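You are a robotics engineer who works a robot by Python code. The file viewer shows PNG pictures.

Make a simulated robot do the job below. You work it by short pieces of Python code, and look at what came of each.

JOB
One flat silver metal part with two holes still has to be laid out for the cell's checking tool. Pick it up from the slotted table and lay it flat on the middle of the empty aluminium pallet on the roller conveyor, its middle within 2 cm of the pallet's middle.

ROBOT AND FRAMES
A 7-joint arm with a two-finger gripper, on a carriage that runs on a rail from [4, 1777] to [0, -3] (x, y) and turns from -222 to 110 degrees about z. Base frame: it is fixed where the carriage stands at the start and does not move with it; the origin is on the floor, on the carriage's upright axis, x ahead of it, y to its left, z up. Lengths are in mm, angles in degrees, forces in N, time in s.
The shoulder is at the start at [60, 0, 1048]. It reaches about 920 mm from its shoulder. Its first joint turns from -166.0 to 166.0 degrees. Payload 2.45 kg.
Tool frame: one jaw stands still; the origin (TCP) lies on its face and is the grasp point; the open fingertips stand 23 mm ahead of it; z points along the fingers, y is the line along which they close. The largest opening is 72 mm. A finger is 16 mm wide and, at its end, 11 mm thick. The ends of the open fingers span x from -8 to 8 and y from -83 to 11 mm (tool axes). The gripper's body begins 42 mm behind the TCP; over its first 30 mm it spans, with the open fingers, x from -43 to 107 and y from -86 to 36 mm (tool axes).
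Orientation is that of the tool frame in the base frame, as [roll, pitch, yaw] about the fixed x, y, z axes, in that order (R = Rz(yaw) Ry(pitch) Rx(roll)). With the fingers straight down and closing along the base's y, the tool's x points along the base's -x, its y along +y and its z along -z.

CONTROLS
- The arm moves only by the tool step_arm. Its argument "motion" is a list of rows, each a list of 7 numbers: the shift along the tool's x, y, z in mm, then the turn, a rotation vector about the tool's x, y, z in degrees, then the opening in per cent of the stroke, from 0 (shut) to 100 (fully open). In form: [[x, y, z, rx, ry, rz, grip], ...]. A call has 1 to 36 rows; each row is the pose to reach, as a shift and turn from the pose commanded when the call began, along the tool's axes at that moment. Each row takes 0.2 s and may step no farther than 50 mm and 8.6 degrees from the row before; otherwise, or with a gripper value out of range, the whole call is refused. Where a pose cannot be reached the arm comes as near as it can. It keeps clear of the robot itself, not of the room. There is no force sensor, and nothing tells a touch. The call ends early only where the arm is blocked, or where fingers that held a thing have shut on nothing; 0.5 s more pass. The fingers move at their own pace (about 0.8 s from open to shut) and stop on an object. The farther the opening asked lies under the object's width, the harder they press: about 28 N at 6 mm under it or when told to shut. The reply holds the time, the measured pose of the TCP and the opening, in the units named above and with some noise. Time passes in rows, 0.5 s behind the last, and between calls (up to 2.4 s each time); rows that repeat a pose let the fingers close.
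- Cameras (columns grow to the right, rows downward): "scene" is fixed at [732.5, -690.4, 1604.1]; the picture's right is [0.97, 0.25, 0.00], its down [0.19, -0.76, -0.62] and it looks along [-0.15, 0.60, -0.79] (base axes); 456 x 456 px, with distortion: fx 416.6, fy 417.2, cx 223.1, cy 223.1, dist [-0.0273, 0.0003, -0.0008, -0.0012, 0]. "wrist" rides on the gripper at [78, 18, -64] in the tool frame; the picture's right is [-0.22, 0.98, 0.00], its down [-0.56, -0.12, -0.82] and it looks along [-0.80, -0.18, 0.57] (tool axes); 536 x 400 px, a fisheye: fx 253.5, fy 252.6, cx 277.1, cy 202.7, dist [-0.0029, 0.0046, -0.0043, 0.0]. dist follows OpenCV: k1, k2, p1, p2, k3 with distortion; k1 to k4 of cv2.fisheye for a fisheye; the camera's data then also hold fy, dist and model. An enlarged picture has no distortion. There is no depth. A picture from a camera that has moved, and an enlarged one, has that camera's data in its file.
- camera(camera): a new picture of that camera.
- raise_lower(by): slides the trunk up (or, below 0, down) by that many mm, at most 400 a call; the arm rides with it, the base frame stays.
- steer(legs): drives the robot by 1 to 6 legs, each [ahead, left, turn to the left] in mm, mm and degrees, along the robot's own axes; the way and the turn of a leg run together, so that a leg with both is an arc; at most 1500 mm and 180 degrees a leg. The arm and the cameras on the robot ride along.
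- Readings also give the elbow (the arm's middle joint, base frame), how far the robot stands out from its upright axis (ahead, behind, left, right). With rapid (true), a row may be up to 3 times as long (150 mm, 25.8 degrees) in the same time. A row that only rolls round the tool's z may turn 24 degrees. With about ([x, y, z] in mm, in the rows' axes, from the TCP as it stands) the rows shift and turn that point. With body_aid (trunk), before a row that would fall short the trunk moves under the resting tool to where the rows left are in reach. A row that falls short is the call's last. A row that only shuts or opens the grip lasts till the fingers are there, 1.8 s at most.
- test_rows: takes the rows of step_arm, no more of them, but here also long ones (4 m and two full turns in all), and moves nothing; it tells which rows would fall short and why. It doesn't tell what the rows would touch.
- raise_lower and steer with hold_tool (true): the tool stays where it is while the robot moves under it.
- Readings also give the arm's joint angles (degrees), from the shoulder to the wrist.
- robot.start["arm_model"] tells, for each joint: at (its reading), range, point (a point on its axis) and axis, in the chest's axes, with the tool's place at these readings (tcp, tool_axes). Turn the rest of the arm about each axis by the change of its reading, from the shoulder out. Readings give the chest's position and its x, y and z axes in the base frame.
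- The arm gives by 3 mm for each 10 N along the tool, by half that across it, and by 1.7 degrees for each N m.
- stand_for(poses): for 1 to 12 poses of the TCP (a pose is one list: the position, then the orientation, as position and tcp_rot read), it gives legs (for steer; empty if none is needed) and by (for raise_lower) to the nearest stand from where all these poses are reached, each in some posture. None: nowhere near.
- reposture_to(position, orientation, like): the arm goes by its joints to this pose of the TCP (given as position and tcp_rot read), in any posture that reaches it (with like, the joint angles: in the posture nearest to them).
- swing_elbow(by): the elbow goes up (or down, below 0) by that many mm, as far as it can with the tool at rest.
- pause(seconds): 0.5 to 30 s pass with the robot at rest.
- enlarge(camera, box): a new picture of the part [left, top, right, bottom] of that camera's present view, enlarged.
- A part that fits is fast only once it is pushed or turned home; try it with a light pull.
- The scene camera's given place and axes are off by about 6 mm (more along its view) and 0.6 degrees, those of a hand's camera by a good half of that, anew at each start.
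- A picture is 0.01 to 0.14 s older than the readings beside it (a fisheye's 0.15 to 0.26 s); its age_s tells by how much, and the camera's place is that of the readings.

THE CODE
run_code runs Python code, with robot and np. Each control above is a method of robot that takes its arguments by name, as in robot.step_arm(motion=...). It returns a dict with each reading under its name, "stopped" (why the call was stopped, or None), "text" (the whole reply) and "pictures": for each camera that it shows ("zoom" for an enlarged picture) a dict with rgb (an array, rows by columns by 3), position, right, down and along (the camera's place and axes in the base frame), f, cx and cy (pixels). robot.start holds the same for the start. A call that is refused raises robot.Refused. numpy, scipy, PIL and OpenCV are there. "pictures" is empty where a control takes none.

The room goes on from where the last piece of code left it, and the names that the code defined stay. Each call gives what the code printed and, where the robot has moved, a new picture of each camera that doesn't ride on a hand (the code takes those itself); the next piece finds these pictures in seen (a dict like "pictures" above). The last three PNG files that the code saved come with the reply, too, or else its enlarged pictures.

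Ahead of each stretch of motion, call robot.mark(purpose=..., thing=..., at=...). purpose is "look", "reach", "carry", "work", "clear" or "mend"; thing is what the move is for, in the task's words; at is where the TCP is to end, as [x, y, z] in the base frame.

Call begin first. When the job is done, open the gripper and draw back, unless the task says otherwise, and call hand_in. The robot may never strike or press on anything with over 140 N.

Request:
begin()

```text
The code runs in /workdir/runs/start0.
time_s: 0.0
position: [308.0, -257.6, 1109.1]
tcp_rot: [-179.9, 0.0, 180.0]
grip_width: 72.2
joint angles: [58.1, 4.8, 12.7, 121.0, -18.5, 63.6, -61.9]
elbow: [104.5, -53.9, 1446.5]
trunk travel left (down, up): [-531.0, 59.0]
robot x, y, heading: [1.1, 0.0, -0.0]
stands out: [371.0, 228.0, 1988.0, 343.0]
chest position: [0.2, -0.6, 1048.6]
chest axes: [[1.0, 0.0, 0.0], [0.0, 1.0, 0.0], [0.0, 0.0, 1.0]]
at 0 s; pictures: scene
```

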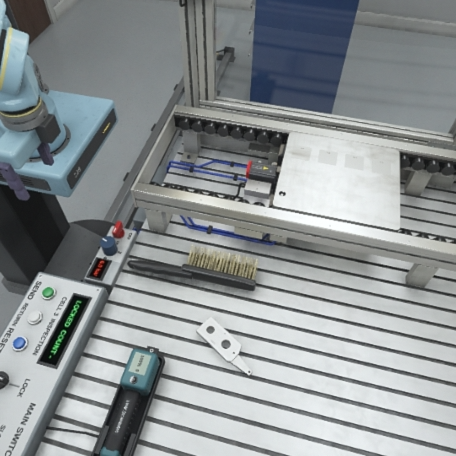

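```python
from PIL import Image
import cv2
print(robot.start.keys())
print(robot.start['text'])
print(robot.start['arm_model'])
s=robot.camera(camera='scene')['pictures']['scene']
print({k:v for k,v in s.items() if k!='rgb'})
Image.fromarray(s['rgb']).resize((1368,1368),Image.LANCZOS).save('scene.png')
z1=robot.enlarge(camera='scene',box=[180,300,270,390])['pictures']['zoom']
print({k:v for k,v in z1.items() if k!='rgb'},z1['rgb'].shape)
Image.fromarray(z1['rgb']).save('z1.png')
w=robot.camera(camera='wrist')['pictures']['wrist']
print({k:v for k,v in w.items() if k!='rgb'})
Image.fromarray(w['rgb']).resize((1072,800),Image.LANCZOS).save('w.png')
```

```text
dict_keys(['stopped', 'text', 'time_s', 'position', 'tcp_rot', 'grip_width', 'joint angles', 'elbow', 'trunk travel left (down, up)', 'robot x, y, heading', 'stands out', 'chest position', 'chest axes', 'pictures', 'arm_model'])
time_s: 0.0
position: [308.0, -257.6, 1109.1]
tcp_rot: [-179.9, 0.0, 180.0]
grip_width: 72.2
joint angles: [58.1, 4.8, 12.7, 121.0, -18.5, 63.6, -61.9]
elbow: [104.5, -53.9, 1446.5]
trunk travel left (down, up): [-531.0, 59.0]
robot x, y, heading: [1.1, 0.0, -0.0]
stands out: [371.0, 228.0, 1988.0, 343.0]
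chest position: [0.2, -0.6, 1048.6]
chest axes: [[1.0, 0.0, 0.0], [0.0, 1.0, 0.0], [0.0, 0.0, 1.0]]
{'at': [58.06, 4.83, 12.7, 121.04, -18.52, 63.55, -61.86], 'range': [[-164.0, 164.0], [-84.0, 118.0], [-147.0, 147.0], [2.0, 147.0], [-164.0, 164.0], [-164.0, 164.0], [-172.0, 172.0]], 'point': [[60.0, 0.0, -168.4], [60.0, 0.0, 0.0], [65.4, -8.7, 121.3], [104.9, -56.1, 401.3], [180.1, -131.6, 371.8], [307.4, -257.3, 243.0], [307.4, -257.3, 173.0]], 'axis': [[0.0, 0.0, -1.0], [0.8486, 0.529, 0.0], [0.0445, -0.0714, 0.9965], [0.712, 0.702, 0.0185], [0.5775, -0.5703, -0.5841], [0.7635, 0.4085, -0.5002], [0.0, 0.0, -1.0]], 'slides': [False, False, False, False, False, False, False], 'tcp': [307.4, -257.3, 61.4], 'tool_axes': [[-1.0, 0.0, 0.0], [0.0, 1.0, 0.0], [0.0, 0.0, -1.0]]}
{'position': array([ 732.5, -690.4, 1604.1]), 'right': array([0.9695, 0.2453, 0.    ]), 'down': array([ 0.1931, -0.7633, -0.6165]), 'along': array([-0.1512,  0.5976, -0.7874]), 'f': 416.6, 'cx': 223.1, 'cy': 223.1, 'fy': 417.2, 'dist': array([-0.0273,  0.0003, -0.0008, -0.0012,  0.    ]), 'model': 'radial', 'age_s': 0.106}
{'position': array([ 732.5, -690.4, 1604.1]), 'right': array([0.9695, 0.2453, 0.    ]), 'down': array([ 0.1931, -0.7633, -0.6165]), 'along': array([-0.1512,  0.5976, -0.7874]), 'f': 2093.2, 'cx': 217.9, 'cy': -386.5, 'age_s': 0.106} (456, 456, 3)
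{'position': array([ 228.3, -239.4, 1172.9]), 'right': array([2.179e-01, 9.759e-01, 8.000e-04]), 'down': array([ 0.5593, -0.1255,  0.8194]), 'along': array([ 0.7998, -0.178 , -0.5733]), 'f': 253.5, 'cx': 277.1, 'cy': 202.7, 'fy': 252.6, 'dist': array([-0.0029,  0.0046, -0.0043,  0.    ]), 'model': 'fisheye', 'age_s': 0.224}
at 0 s; pictures: scene.png, z1.png, w.png
```

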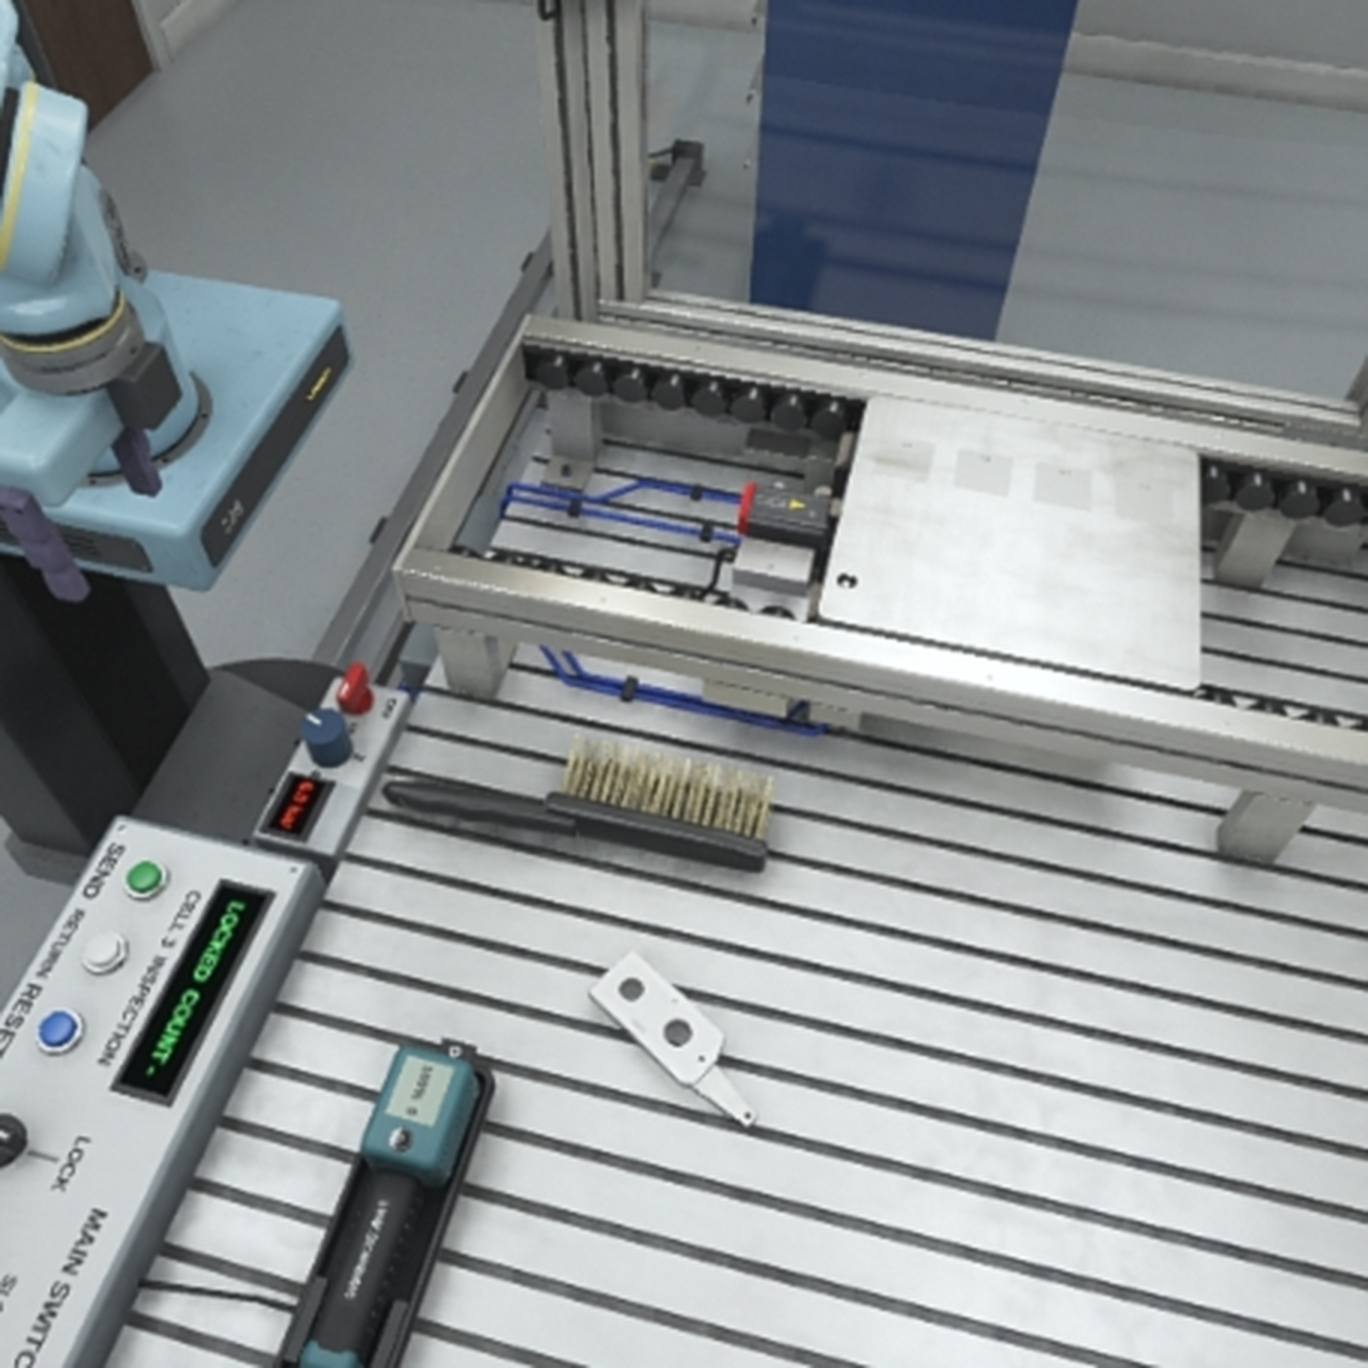

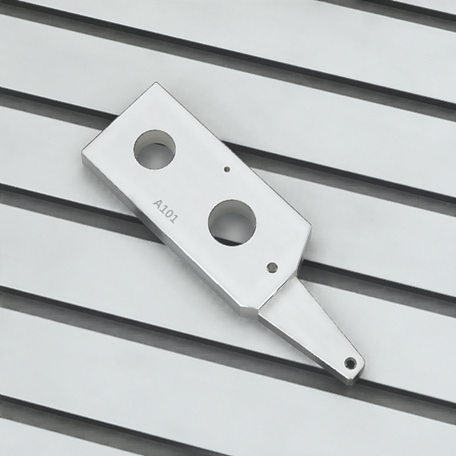

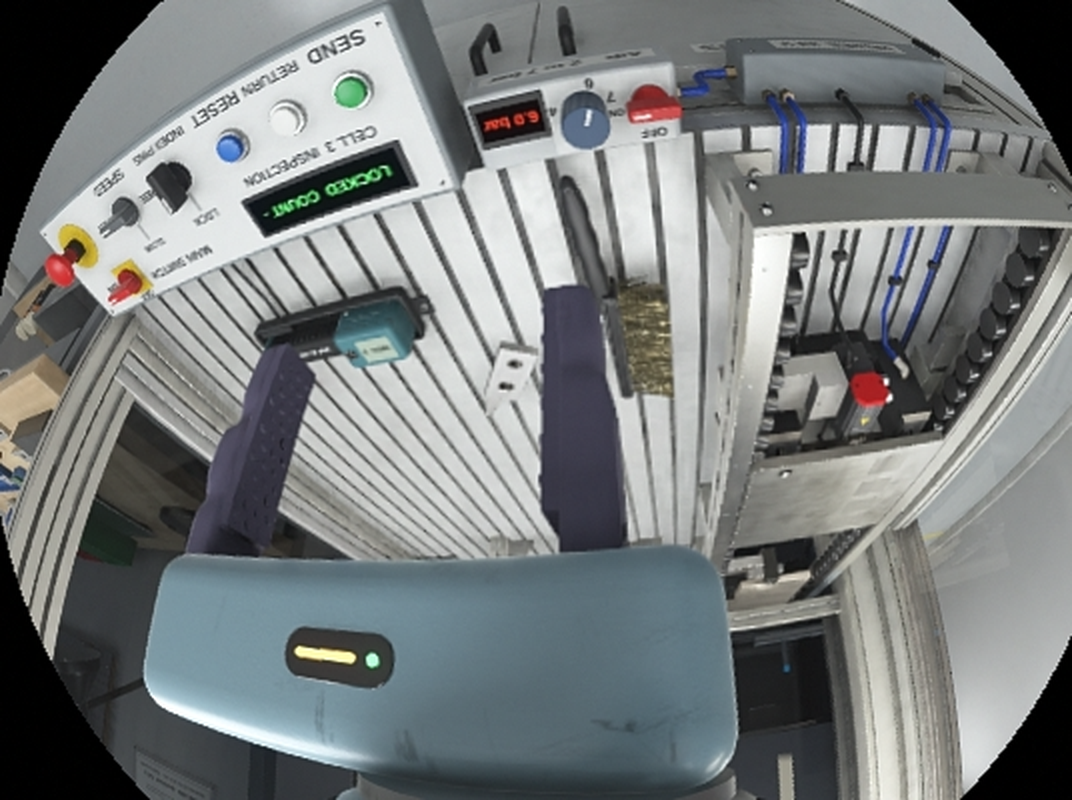

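```python
def zoom(cam,box,name,scale=2):
    z=robot.enlarge(camera=cam,box=box)['pictures']['zoom']
    im=Image.fromarray(z['rgb']); im.resize((im.width*scale,im.height*scale),Image.LANCZOS).save(name)
    print(name,{k:v for k,v in z.items() if k!='rgb'},z['rgb'].shape)
    return z
zs=zoom('scene',[187,308,263,384],'a.png')
zw=zoom('wrist',[220,160,292,214],'b.png')
zp=zoom('scene',[260,105,420,265],'c.png')
```

```text
a.png {'position': array([ 732.5, -690.4, 1604.1]), 'right': array([0.9695, 0.2453, 0.    ]), 'down': array([ 0.1931, -0.7633, -0.6165]), 'along': array([-0.1512,  0.5976, -0.7874]), 'f': 2478.5, 'cx': 215.9, 'cy': -505.4, 'age_s': 0.106} (456, 456, 3)
b.png {'position': array([ 228.3, -239.4, 1172.9]), 'right': array([2.179e-01, 9.759e-01, 8.000e-04]), 'down': array([ 0.5593, -0.1255,  0.8194]), 'along': array([ 0.7998, -0.178 , -0.5733]), 'f': 1843.5, 'cx': 426.6, 'cy': 386.2, 'age_s': 0.224} (536, 536, 3)
c.png {'position': array([ 732.5, -690.4, 1604.1]), 'right': array([0.9695, 0.2453, 0.    ]), 'down': array([ 0.1931, -0.7633, -0.6165]), 'along': array([-0.1512,  0.5976, -0.7874]), 'f': 1173.3, 'cx': -104.1, 'cy': 335.8, 'age_s': 0.106} (456, 456, 3)
at 0 s; pictures: a.png, b.png, c.png
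```

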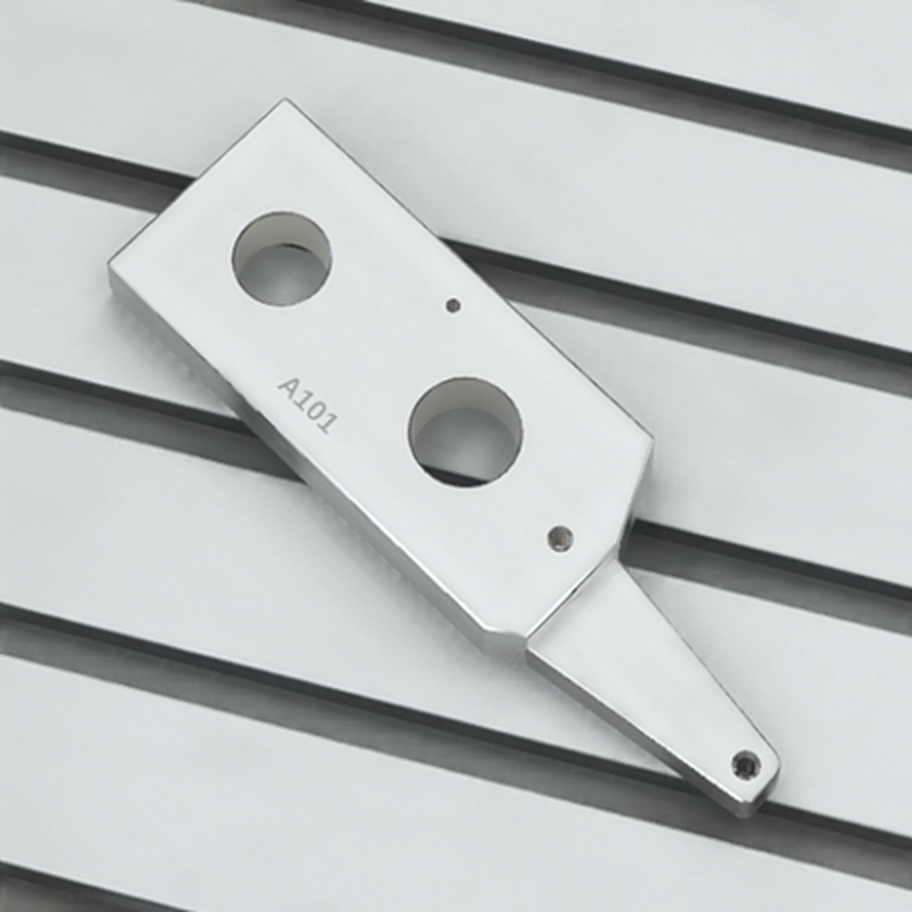

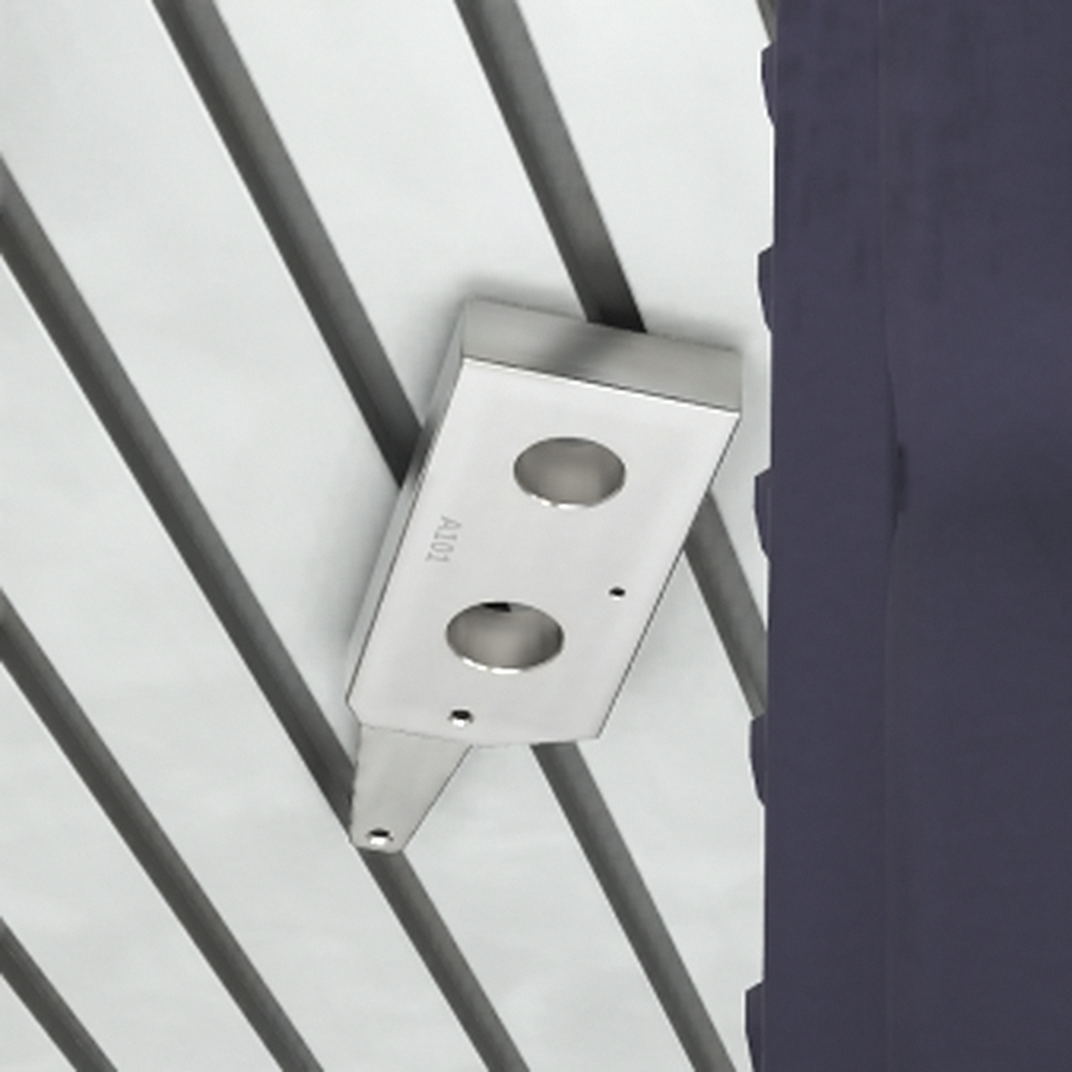

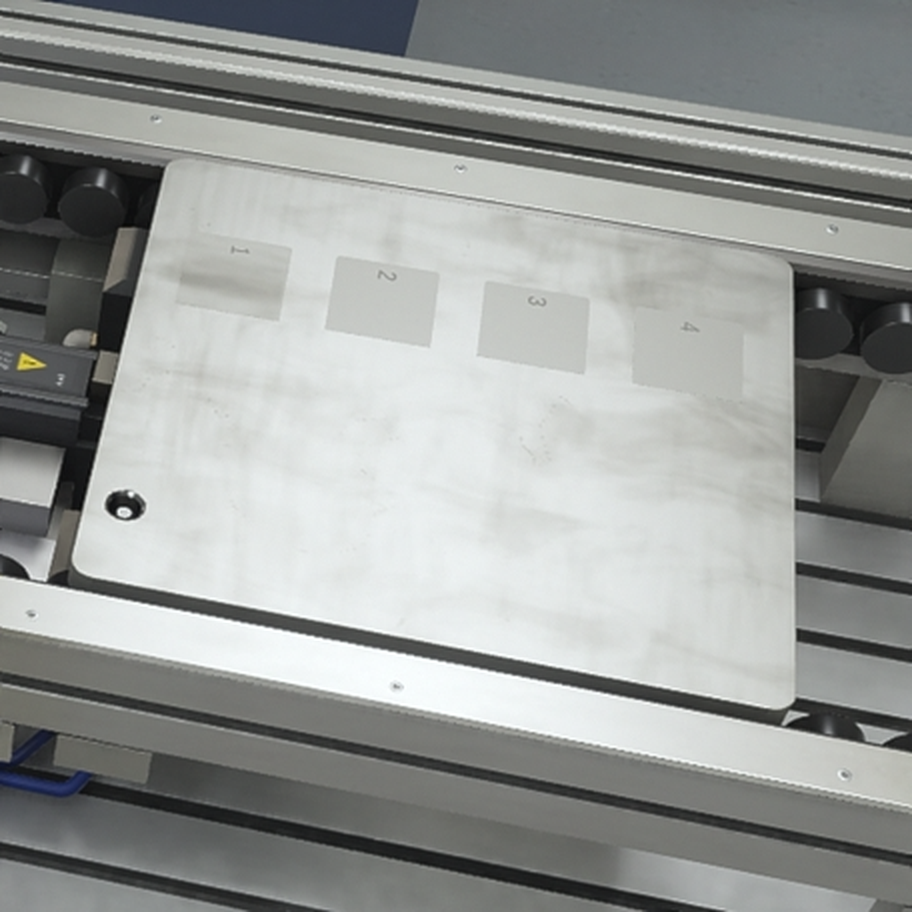

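```python
np.set_printoptions(precision=1,suppress=True)
def ray(z,p,scale=2):
    u=(p[0]+.5)/scale-.5; v=(p[1]+.5)/scale-.5
    if z.get('model')=='fisheye':
        K=np.array([[z['f'],0,z['cx']],[0,z['fy'],z['cy']],[0,0,1]])
        x,y=cv2.fisheye.undistortPoints(np.array([[[u,v]]],float),K,np.array(z['dist']))[0,0]
    elif z.get('model')=='radial':
        K=np.array([[z['f'],0,z['cx']],[0,z['fy'],z['cy']],[0,0,1]])
        x,y=cv2.undistortPoints(np.array([[[u,v]]],float),K,np.array(z['dist']))[0,0]
    else:
        x=(u-z['cx'])/z['f']; y=(v-z['cy'])/z['f']
    d=x*np.array(z['right'])+y*np.array(z['down'])+np.array(z['along'])
    return np.array(z['position'],float),d/np.linalg.norm(d)
def tri(*rs):
    A=np.zeros((3,3));b=np.zeros(3)
    for o,d in rs:
        M=np.eye(3)-np.outer(d,d);A+=M;b+=M@o
    P=np.linalg.solve(A,b)
    return P,[round(float(np.linalg.norm(np.cross(P-o,d))),1) for o,d in rs]
def onz(r,z):
    o,d=r; return o+d*(z-o[2])/d[2]
feat={'c1':((286,98),(738,413)),'c2':((108,265),(463,358)),'h1':((282,258),(569,472)),'h2':((466,432),(505,636)),'s1':((453,305),(617,593)),'s2':((560,539),(461,717)),'c3':((653,438),(598,737)),'tip':((746,765),(379,837)),'c4':((483,630),(346,699)),'c2b':((111,296),(468,298))}
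for k,(a,b) in feat.items():
    print(k,*tri(ray(zs,a),ray(zw,b)))
zwp=zoom('wrist',[350,195,490,300],'a.png')
```

```text
c1 [ 617.4 -341.1  830. ] [1.9, 1.9]
c2 [ 597.  -376.3  830. ] [1.2, 1.2]
h1 [ 624.3 -368.5  830.1] [1.5, 1.5]
h2 [ 661.  -389.5  829.4] [1.4, 1.4]
s1 [ 653.7 -369.4  830. ] [1.5, 1.5]
s2 [ 679.8 -402.8  829.4] [1.3, 1.3]
c3 [ 690.5 -383.   829.1] [1.5, 1.5]
tip [ 715.9 -428.9  824.8] [1.3, 1.3]
c4 [ 671.5 -419.5  828.9] [0.9, 0.9]
c2b [ 597.1 -376.5  818.4] [1.0, 1.0]
a.png {'position': array([ 228.3, -239.4, 1172.9]), 'right': array([0.2, 1. , 0. ]), 'down': array([ 0.6, -0.1,  0.8]), 'along': array([ 0.8, -0.2, -0.6]), 'f': 587.7, 'cx': -174.1, 'cy': 116.9, 'age_s': 0.224} (536, 536, 3)
at 0 s; pictures: a.png
```

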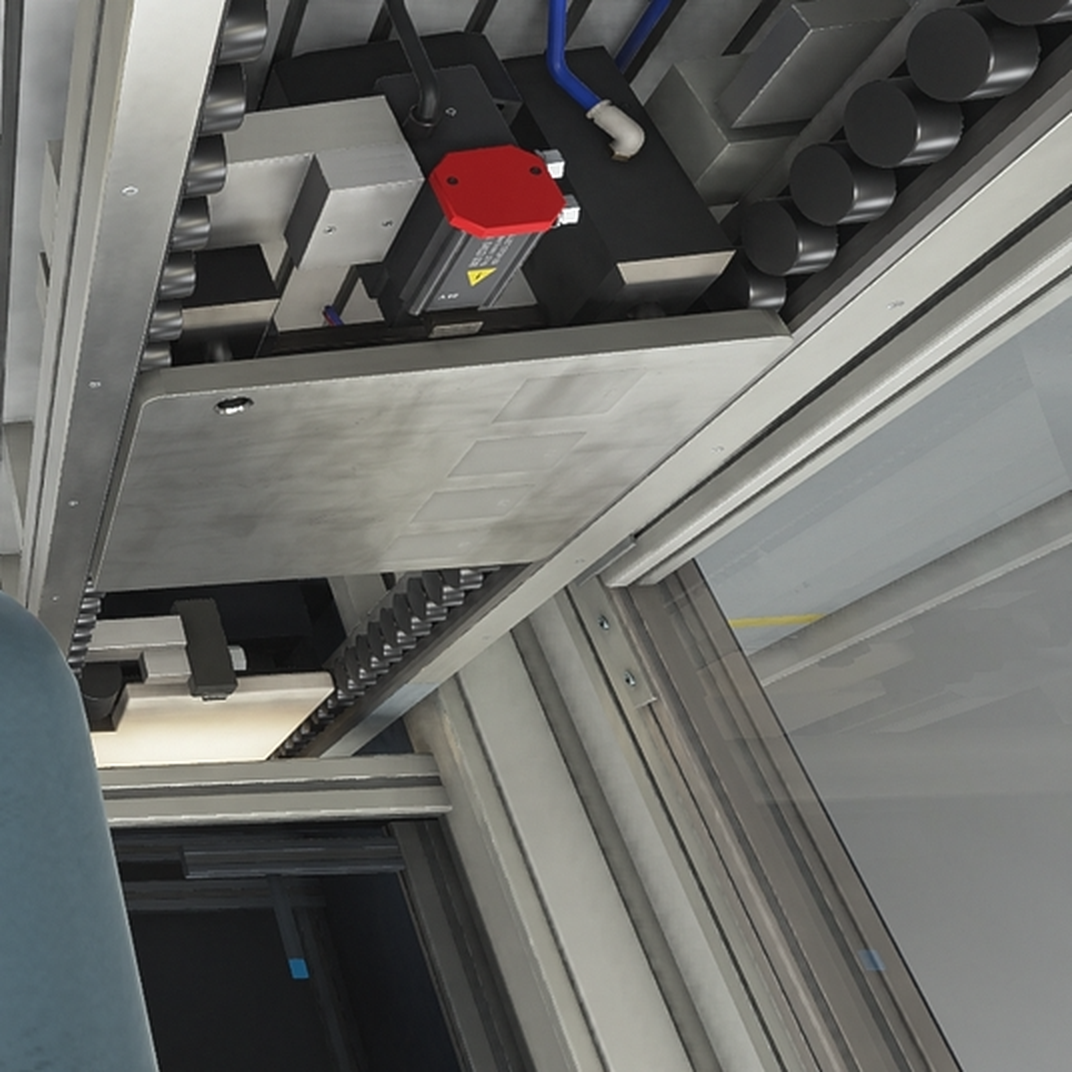

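```python
f2={'hole':((125,505),(233,405)),'n1':((31,613),(95,384)),'n2':((396,686),(73,503)),'n3':((845,774),(55,598)),'f1':((156,119),(896,305)),'f2':((460,168),(718,449)),'f3':((833,229),(580,561)),'sq1':((280,320),(494,421)),'sq2':((326,329),(478,441)),'sq2b':((337,256),(586,432))}
for k,(a,b) in f2.items():
    print(k,*tri(ray(zp,a),ray(zwp,b)))
zh=tri(ray(zp,f2['hole'][0]),ray(zwp,f2['hole'][1]))[0][2]
cs=[onz(ray(zp,p),zh) for p in [(165,157),(794,258),(795,712),(68,571)]]
print(np.array(cs),np.mean(cs,0))
a=zoom('wrist',[300,100,536,400],'a.png')
b=zoom('wrist',[0,0,300,300],'b.png')
c=zoom('scene',[0,0,228,228],'c.png')
```

```text
hole [708.2 -97.5 955.7] [4.4, 4.4]
n1 [ 683.5 -153.5  952. ] [4.1, 4.1]
n2 [ 813.7 -153.6  951. ] [3.8, 3.8]
n3 [ 965.6 -153.9  950.7] [3.8, 3.8]
f1 [686.2 129.  951.9] [5.6, 5.6]
f2 [815.4 129.5 951.2] [5.5, 5.5]
f3 [967.4 129.5 950.6] [5.2, 5.2]
sq1 [752.4  15.3 954.6] [5.1, 5.1]
sq2 [770.5  14.3 955.3] [4.8, 4.8]
sq2b [770.4  56.8 955.8] [5.2, 5.2]
[[ 693.1  109.1  955.7]
 [ 950.9  109.3  955.7]
 [ 948.9 -130.2  955.7]
 [ 693.6 -128.6  955.7]] [821.6 -10.1 955.7]
a.png {'position': array([ 228.3, -239.4, 1172.9]), 'right': array([0.2, 1. , 0. ]), 'down': array([ 0.6, -0.1,  0.8]), 'along': array([ 0.8, -0.2, -0.6]), 'f': 186.2, 'cx': 136.6, 'cy': 136.6, 'age_s': 0.224} (536, 536, 3)
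b.png {'position': array([ 228.3, -239.4, 1172.9]), 'right': array([0.2, 1. , 0. ]), 'down': array([ 0.6, -0.1,  0.8]), 'along': array([ 0.8, -0.2, -0.6]), 'f': 125.0, 'cx': 267.8, 'cy': 267.8, 'age_s': 0.224} (536, 536, 3)
c.png {'position': array([ 732.5, -690.4, 1604.1]), 'right': array([1. , 0.2, 0. ]), 'down': array([ 0.2, -0.8, -0.6]), 'along': array([-0.2,  0.6, -0.8]), 'f': 822.6, 'cx': 445.9, 'cy': 445.8, 'age_s': 0.106} (456, 456, 3)
at 0 s; pictures: a.png, b.png, c.png
```

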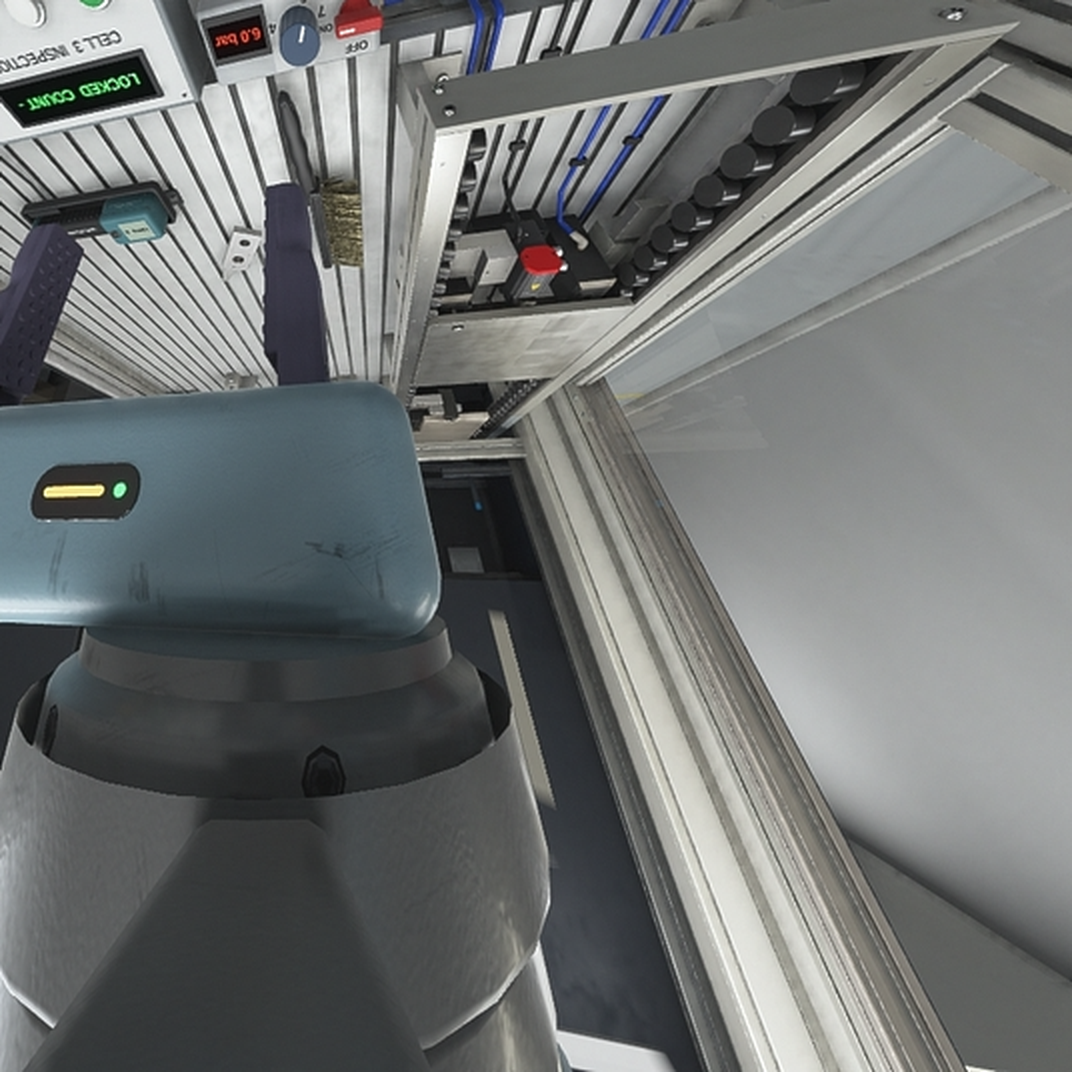

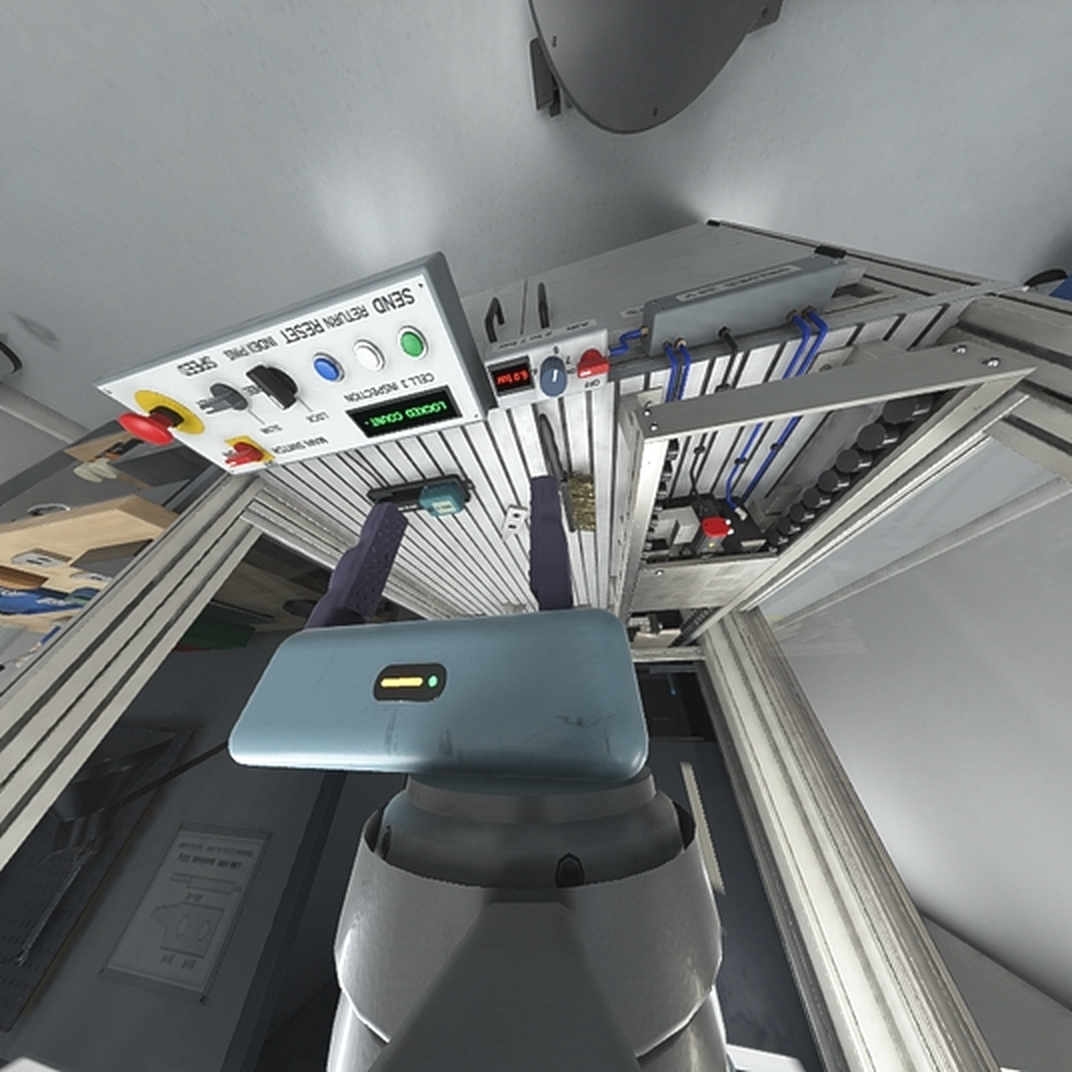

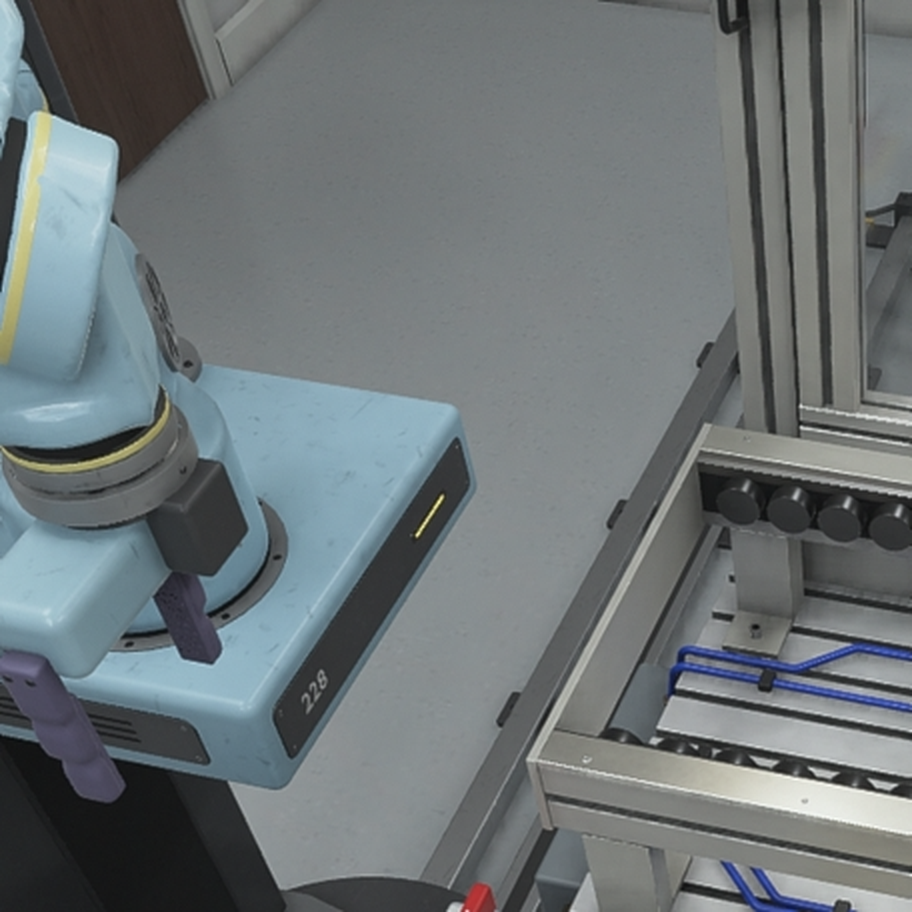

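```python
from scipy.spatial.transform import Rotation as Rot, Slerp
def Rtool(head,tilt):
    # head: direction (deg) of the part's long axis = tool -x ; tilt: fingers lean outward along it
    R0=np.diag([-1.,1,-1])
    return Rot.from_euler('z',head,degrees=True).as_matrix()@Rot.from_euler('y',-tilt,degrees=True).as_matrix()@R0
def rpy(R): return Rot.from_matrix(R).as_euler('xyz',degrees=True)
print(np.round(Rtool(0,15),2).tolist())
for t in (0,8,12,15):
    try:
        r=robot.stand_for(poses=[[663,-367,843,*map(float,rpy(Rtool(-30,t)))],[815-18*np.sin(np.radians(t)),10,981,*map(float,rpy(Rtool(0,t)))],[815-18*np.sin(np.radians(t)),10,1030,*map(float,rpy(Rtool(0,t)))]])
        print(t,r['text'])
    except robot.Refused as e: print(t,e)
zs2=zoom('scene',[70,200,270,400],'a.png')
zw2=zoom('wrist',[150,30,360,220],'b.png')
zs3=zoom('scene',[0,130,80,210],'c.png')
```

```text
[[-0.97, 0.0, 0.26], [0.0, 1.0, 0.0], [-0.26, 0.0, -0.97]]
0 legs: None
by: None
8 legs: None
by: None
12 legs: None
by: None
15 legs: None
by: None
a.png {'position': array([ 732.5, -690.4, 1604.1]), 'right': array([1. , 0.2, 0. ]), 'down': array([ 0.2, -0.8, -0.6]), 'along': array([-0.2,  0.6, -0.8]), 'f': 942.6, 'cx': 348.8, 'cy': 52.3, 'age_s': 0.106} (456, 456, 3)
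b.png {'position': array([ 228.3, -239.4, 1172.9]), 'right': array([0.2, 1. , 0. ]), 'down': array([ 0.6, -0.1,  0.8]), 'along': array([ 0.8, -0.2, -0.6]), 'f': 496.1, 'cx': 333.0, 'cy': 476.4, 'age_s': 0.224} (536, 536, 3)
c.png {'position': array([ 732.5, -690.4, 1604.1]), 'right': array([1. , 0.2, 0. ]), 'down': array([ 0.2, -0.8, -0.6]), 'along': array([-0.2,  0.6, -0.8]), 'f': 2339.2, 'cx': 1261.1, 'cy': 527.4, 'age_s': 0.106} (456, 456, 3)
at 0 s; pictures: scene, a.png, b.png, c.png
```

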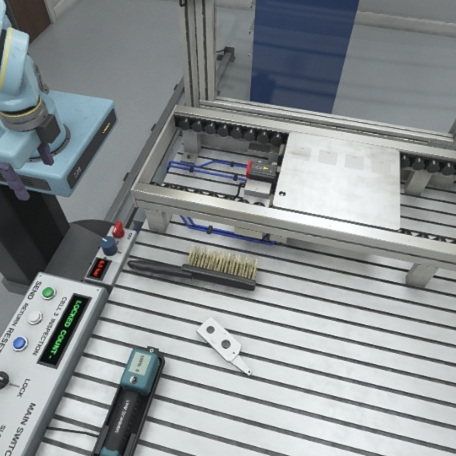

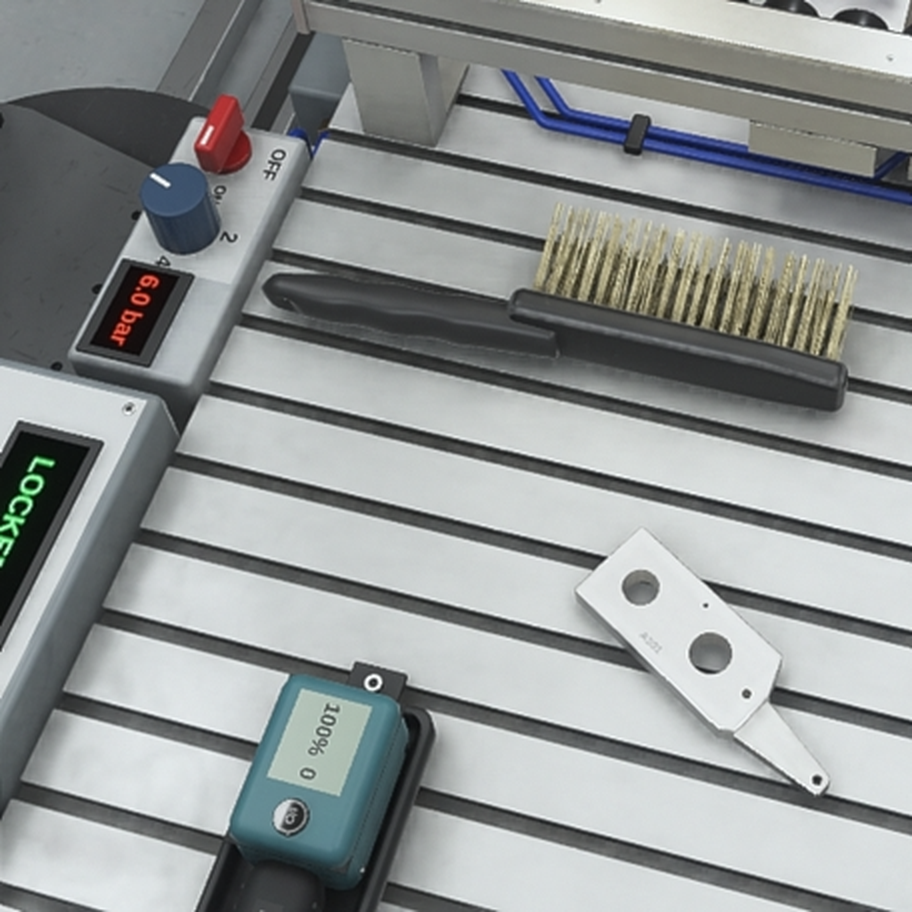

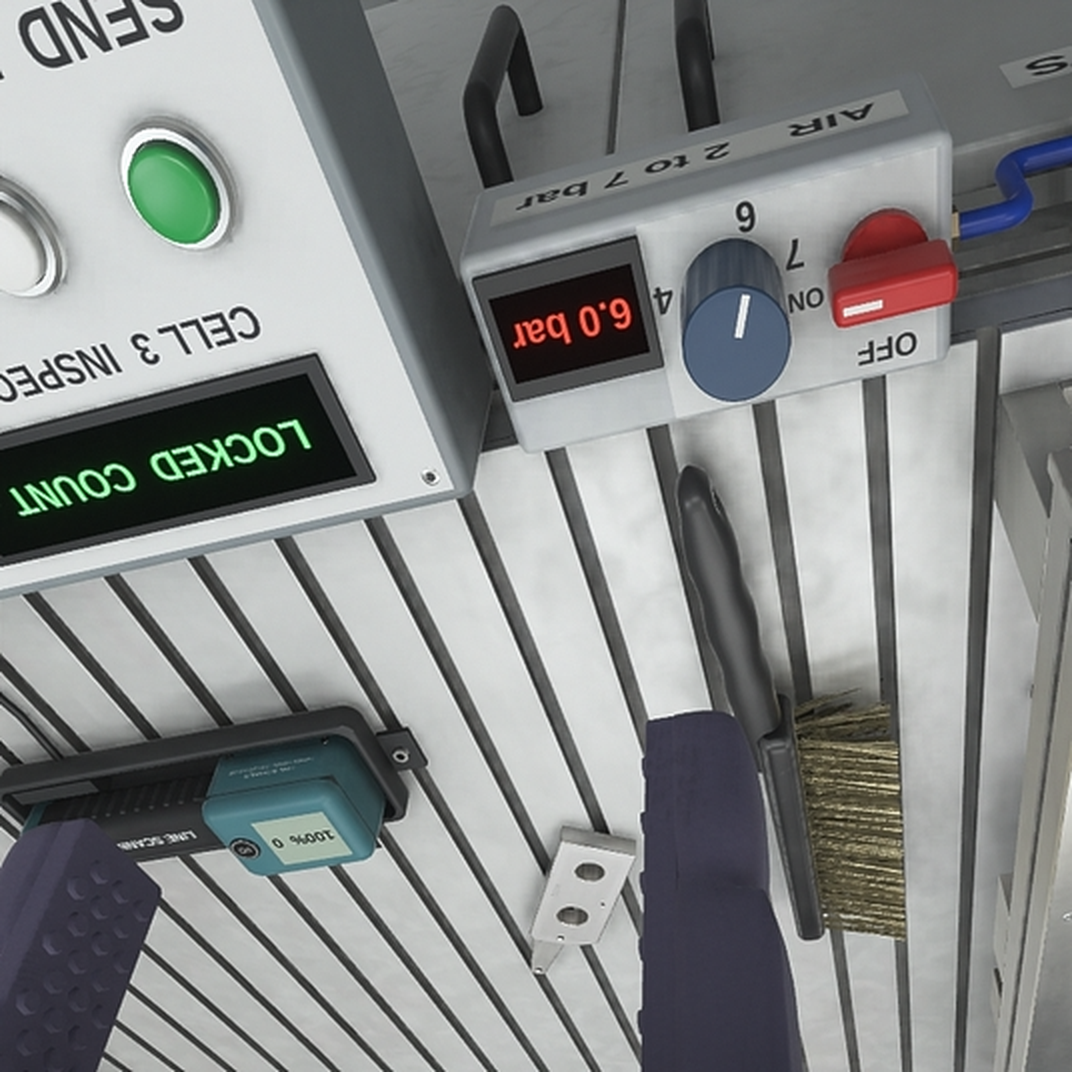

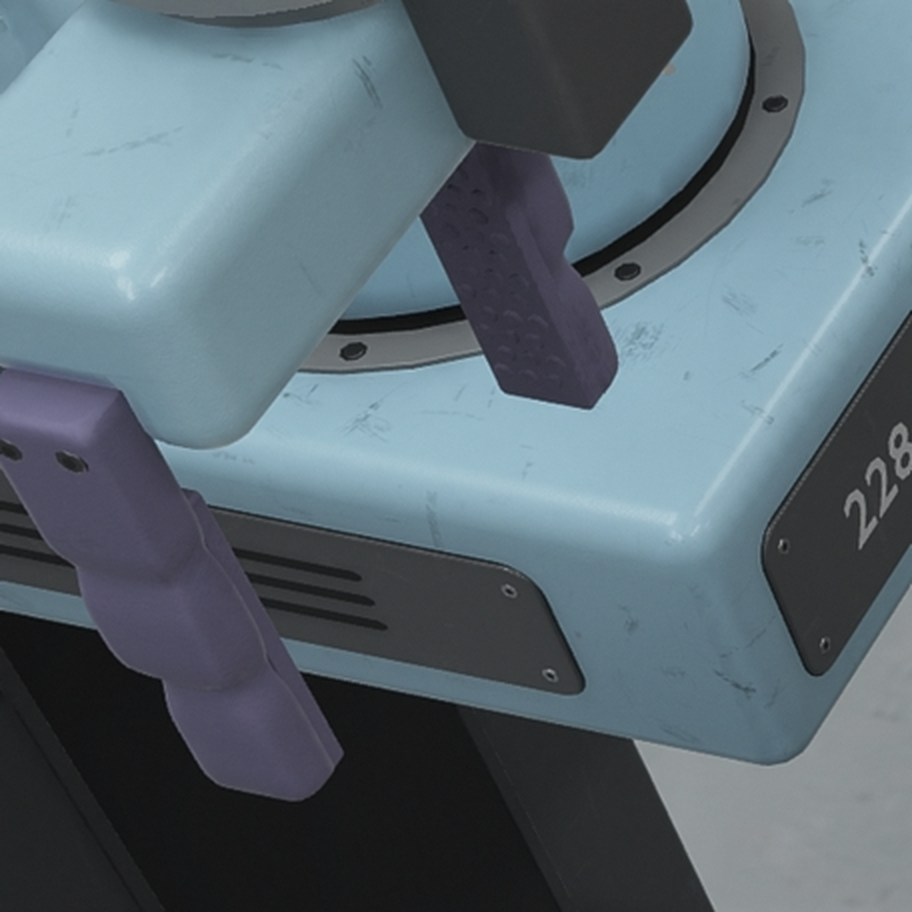

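```python
from scipy.optimize import least_squares
for k,(a,b) in {'panel_screw':((129,408),(430,477)),'knob':((171,188),(736,343)),'holder_screw':((373,682),(401,756)),'scan_btn':((291,817),(244,850)),'scan_disp':((369,706),(349,853)),'brush_end':((842,368),(815,938)),'brush_mid':((518,297),(778,742))}.items():
    print(k,*tri(ray(zs2,a),ray(zw2,b)))
am=robot.start['arm_model']
def fk(q):
    T=np.eye(4); pts=[]
    for i in range(7):
        p=np.array(am['point'][i]);a=np.array(am['axis'][i]);a=a/np.linalg.norm(a)
        pts.append(T[:3,:3]@p+T[:3,3])
        R=Rot.from_rotvec(a*np.radians(q[i]-am['at'][i])).as_matrix()
        M=np.eye(4);M[:3,:3]=R;M[:3,3]=p-R@p
        T=T@M
    return T[:3,:3]@np.array(am['tcp'])+T[:3,3],T[:3,:3]@np.array(am['tool_axes']).T,np.array(pts)
for q4 in (2,5,10,20,30,40,50):
    q=list(am['at']);q[3]=q4;p=fk(q)[2];print(q4,np.linalg.norm(p[5]-p[1]))
P0=np.array(robot.start['position']);R0=Rot.from_euler('xyz',robot.start['tcp_rot'],degrees=True).as_matrix()
def row(P,R,g,Pc,Rc):
    return [*map(float,Rc.T@(np.array(P)-Pc)),*map(float,Rot.from_matrix(Rc.T@R).as_rotvec(degrees=True)),float(g)]
for t in (0,10,15,20,25):
    s=np.sin(np.radians(t))
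    poses=[([663-16*s,-367+9*s,843],Rtool(-30,t)),([815-18*s,10,1030],Rtool(0,t)),([815-18*s,10,981],Rtool(0,t))]
    for P,R in poses:
        W=np.array(P)-181.6*R[:,2]
        print(t,np.array(P),round(np.linalg.norm(W-[60,0,1048.6])),robot.stand_for(poses=[[*map(float,P),*map(float,rpy(R))]])['text'].replace('\n',' '))
    print(robot.test_rows(motion=[row(P,R,100,P0,R0) for P,R in poses])['text'])
```

```text
panel_screw [ 384.7 -353.2  857.9] [0.4, 0.4]
knob [ 360.4 -247.2  873. ] [1.6, 1.6]
holder_screw [ 525.5 -434.2  825.9] [0.4, 0.4]
scan_btn [ 525.8 -505.9  870.6] [0.2, 0.2]
scan_disp [ 539.  -458.8  870.6] [0.8, 0.8]
brush_end [ 687.9 -253.2  848.6] [3.6, 3.6]
brush_mid [ 533.2 -254.7  852.3] [3.2, 3.2]
2 731.2707165010285
5 732.6974483303297
10 733.9728781973192
20 732.383894401284
30 725.2901111446956
40 712.7475739005251
50 694.8555816321663
0 [ 663. -367.  843.] 706 legs: None by: None
0 [ 815.   10. 1030.] 772 legs: None by: None
0 [815.  10. 981.] 764 legs: None by: None
would fall short: row 2, 3 (row 2: the arm is stretched; short by 99.0 mm and 6.0 degrees; no clear posture reaches the last pose from here; it does with the tool turned by [0.0, -30.0, 0.0] degrees about the base axes; with body_aid the robot looks for a place from which the rows are in reach)
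10 [ 660.2 -365.4  843. ] 672 legs: [] by: 0.0
10 [ 811.9   10.  1030. ] 738 legs: None by: None
10 [811.9  10.  981. ] 729 legs: None by: None
would fall short: row 2 (row 2: the arm is stretched; short by 9.0 mm and 1.0 degrees; another posture of the arm reaches the last pose; with body_aid the robot looks for a place from which the rows are in reach)
15 [ 658.9 -364.7  843. ] 655 legs: [] by: 0.0
15 [ 810.3   10.  1030. ] 721 legs: None by: None
15 [810.3  10.  981. ] 712 legs: None by: None
every row is in reach
20 [ 657.5 -363.9  843. ] 638 legs: [] by: 0.0
20 [ 808.8   10.  1030. ] 703 legs: None by: None
20 [808.8  10.  981. ] 694 legs: [] by: 0.0
every row is in reach
25 [ 656.2 -363.2  843. ] 623 legs: [] by: 0.0
25 [ 807.4   10.  1030. ] 686 legs: [] by: 0.0
25 [807.4  10.  981. ] 678 legs: [] by: 0.0
every row is in reach
at 0 s; pictures: scene
```

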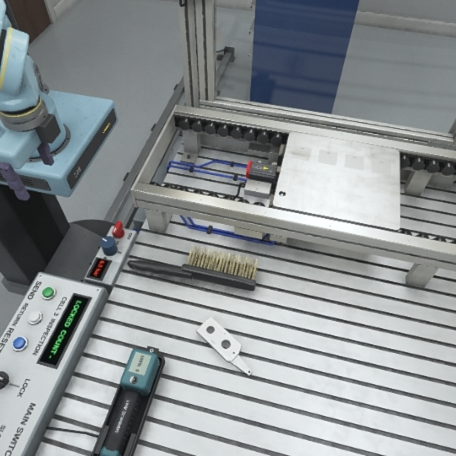

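```python
body=np.array([onz(ray(zs,p),829.7) for p in [(286,98),(653,438),(617,553),(526,637),(483,630),(108,265)]])[:,:2]
tong=np.array([onz(ray(zs,p),825) for p in [(617,558),(779,757),(778,772),(748,803),(735,800),(527,645)]])[:,:2]
def ac(p):
    x,y=p.T;x2,y2=np.roll(x,-1),np.roll(y,-1);c=x*y2-x2*y;A=c.sum()/2
    return abs(A),np.array([((x+x2)*c).sum(),((y+y2)*c).sum()])/(6*A)
u=(body[1]-body[0])+(body[4]-body[5]);u/=np.linalg.norm(u);v=np.array([-u[1],u[0]])
head=np.degrees(np.arctan2(u[1],u[0]));print('head',head)
loc=lambda p:np.c_[(np.atleast_2d(p)-body[0])@u,(np.atleast_2d(p)-body[0])@v]
print(loc(body),loc(tong))
h1=onz(ray(zs,(282,258)),829.7)[:2];h2=onz(ray(zs,(466,432)),829.7)[:2]
A1,c1=ac(body);A2,c2=ac(tong)
m=[A1*12,A2*8,-np.pi*8.4**2*12,-np.pi*9.7**2*12];com=np.average([c1,c2,h1,h2],axis=0,weights=m)
print('com',com,loc(com),'holes',loc(h1),loc(h2),sum(m))
TILT=18
def smooth(n):
    s=np.arange(1,n+1)/n
    return 0.5-0.5*np.cos(np.pi*s)
def bez(pts,N=400):
    pts=np.array(pts,float);t=np.linspace(0,1,N)[:,None];from math import comb
    n=len(pts)-1
    return sum(comb(n,i)*t**i*(1-t)**(n-i)*pts[i] for i in range(n+1))
def path(pts,Ra,Rb,n,rs=(0,1)):
    c=bez(pts);L=np.r_[0,np.cumsum(np.linalg.norm(np.diff(c,axis=0),axis=1))]
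    sl=Slerp([0,1],Rot.from_matrix([Ra,Rb]));out=[]
    for s in smooth(n):
        P=np.array([np.interp(s*L[-1],L,c[:,k]) for k in range(3)])
        out.append((P,sl(np.clip((s-rs[0])/(rs[1]-rs[0]),0,1)).as_matrix()))
    return out
Rg=Rtool(head,TILT)
tipxy=np.array([617.4,-341.1])+u*loc(com)[0,0]+v*8
Pg=np.r_[tipxy,818+4.5]-23*Rg[:,2]
Ppre=Pg-70*Rg[:,2]
pp=path([P0,P0+[150,-45,-10],Ppre-90*Rg[:,2],Ppre],R0,Rg,14,(0,0.95))
rows=[row(P,R,100,P0,R0) for P,R in pp]
print(Pg,Ppre);print(np.array([p for p,_ in pp]))
print(np.linalg.norm(np.diff(np.array(rows)[:,:3],axis=0),axis=1))
print(robot.test_rows(motion=rows)['text'])
```

```text
head -30.385995948796136
[[  0.    0. ]
 [ 84.6   0.1]
 [ 93.5 -17.8]
 [ 92.5 -37.6]
 [ 86.9 -41.6]
 [  0.4 -41.5]] [[ 92.9 -17. ]
 [132.6 -22.2]
 [134.  -24.1]
 [133.9 -30.9]
 [132.2 -32. ]
 [ 92.4 -37.2]]
com [ 652.9 -384.7] [[ 53.  -21.7]] holes [[ 20.  -20.5]] [[ 62.4 -20.4]] 43960.49837938991
[ 661.1 -357.4  844.4] [ 642.4 -346.5  910.9]
[[ 313.  -259.1 1108.7]
 [ 327.7 -263.4 1107.3]
 [ 351.3 -270.1 1103.8]
 [ 382.4 -278.6 1097.1]
 [ 419.2 -288.2 1086.3]
 [ 459.2 -298.3 1071. ]
 [ 499.9 -308.2 1051.3]
 [ 538.8 -317.6 1028. ]
 [ 573.5 -326.  1002.3]
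 [ 601.9 -333.2  975.8]
 [ 622.5 -339.   950.8]
 [ 635.1 -343.2  929.9]
 [ 640.9 -345.7  915.9]
 [ 642.4 -346.5  910.9]]
[15.4 24.8 33.  39.5 44.  46.3 46.3 44.  39.4 32.9 24.8 15.4  5.2]
every row is in reach
at 0 s; pictures: scene
```

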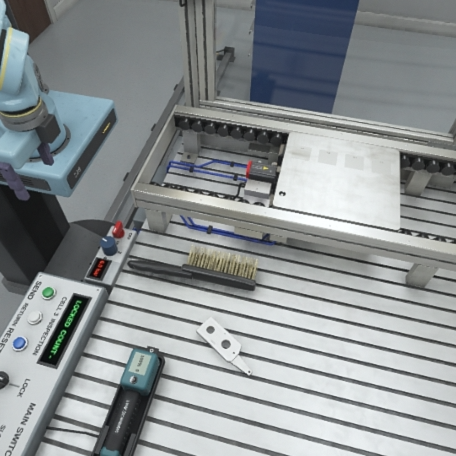

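```python
robot.mark(purpose='reach',thing='flat silver metal part with two holes',at=[float(x) for x in Pg])
r=robot.step_arm(motion=rows);print(r['text'])
Pc,Rc=pp[-1]
w1=robot.camera(camera='wrist')['pictures']['wrist']
Image.fromarray(w1['rgb']).resize((1072,800),Image.LANCZOS).save('w.png')
r1=r
```

```text
time_s: 3.2
position: [641.2, -345.7, 912.0]
tcp_rot: [179.7, 17.8, 149.4]
grip_width: 72.2
joint angles: [32.8, 53.1, 3.4, 76.6, -13.9, 37.9, -7.2]
elbow: [353.8, -185.5, 1259.5]
joints allow a turn about the tool's z of: [240.0, -190.0]
trunk travel left (down, up): [-531.0, 59.0]
robot x, y, heading: [1.1, 0.0, -0.0]
stands out: [672.0, 228.0, 1988.0, 424.0]
chest position: [0.2, -0.6, 1048.7]
chest axes: [[1.0, 0.0, 0.0], [0.0, 1.0, 0.0001], [0.0, -0.0001, 1.0]]
at 3 s; pictures: scene, w.png
```

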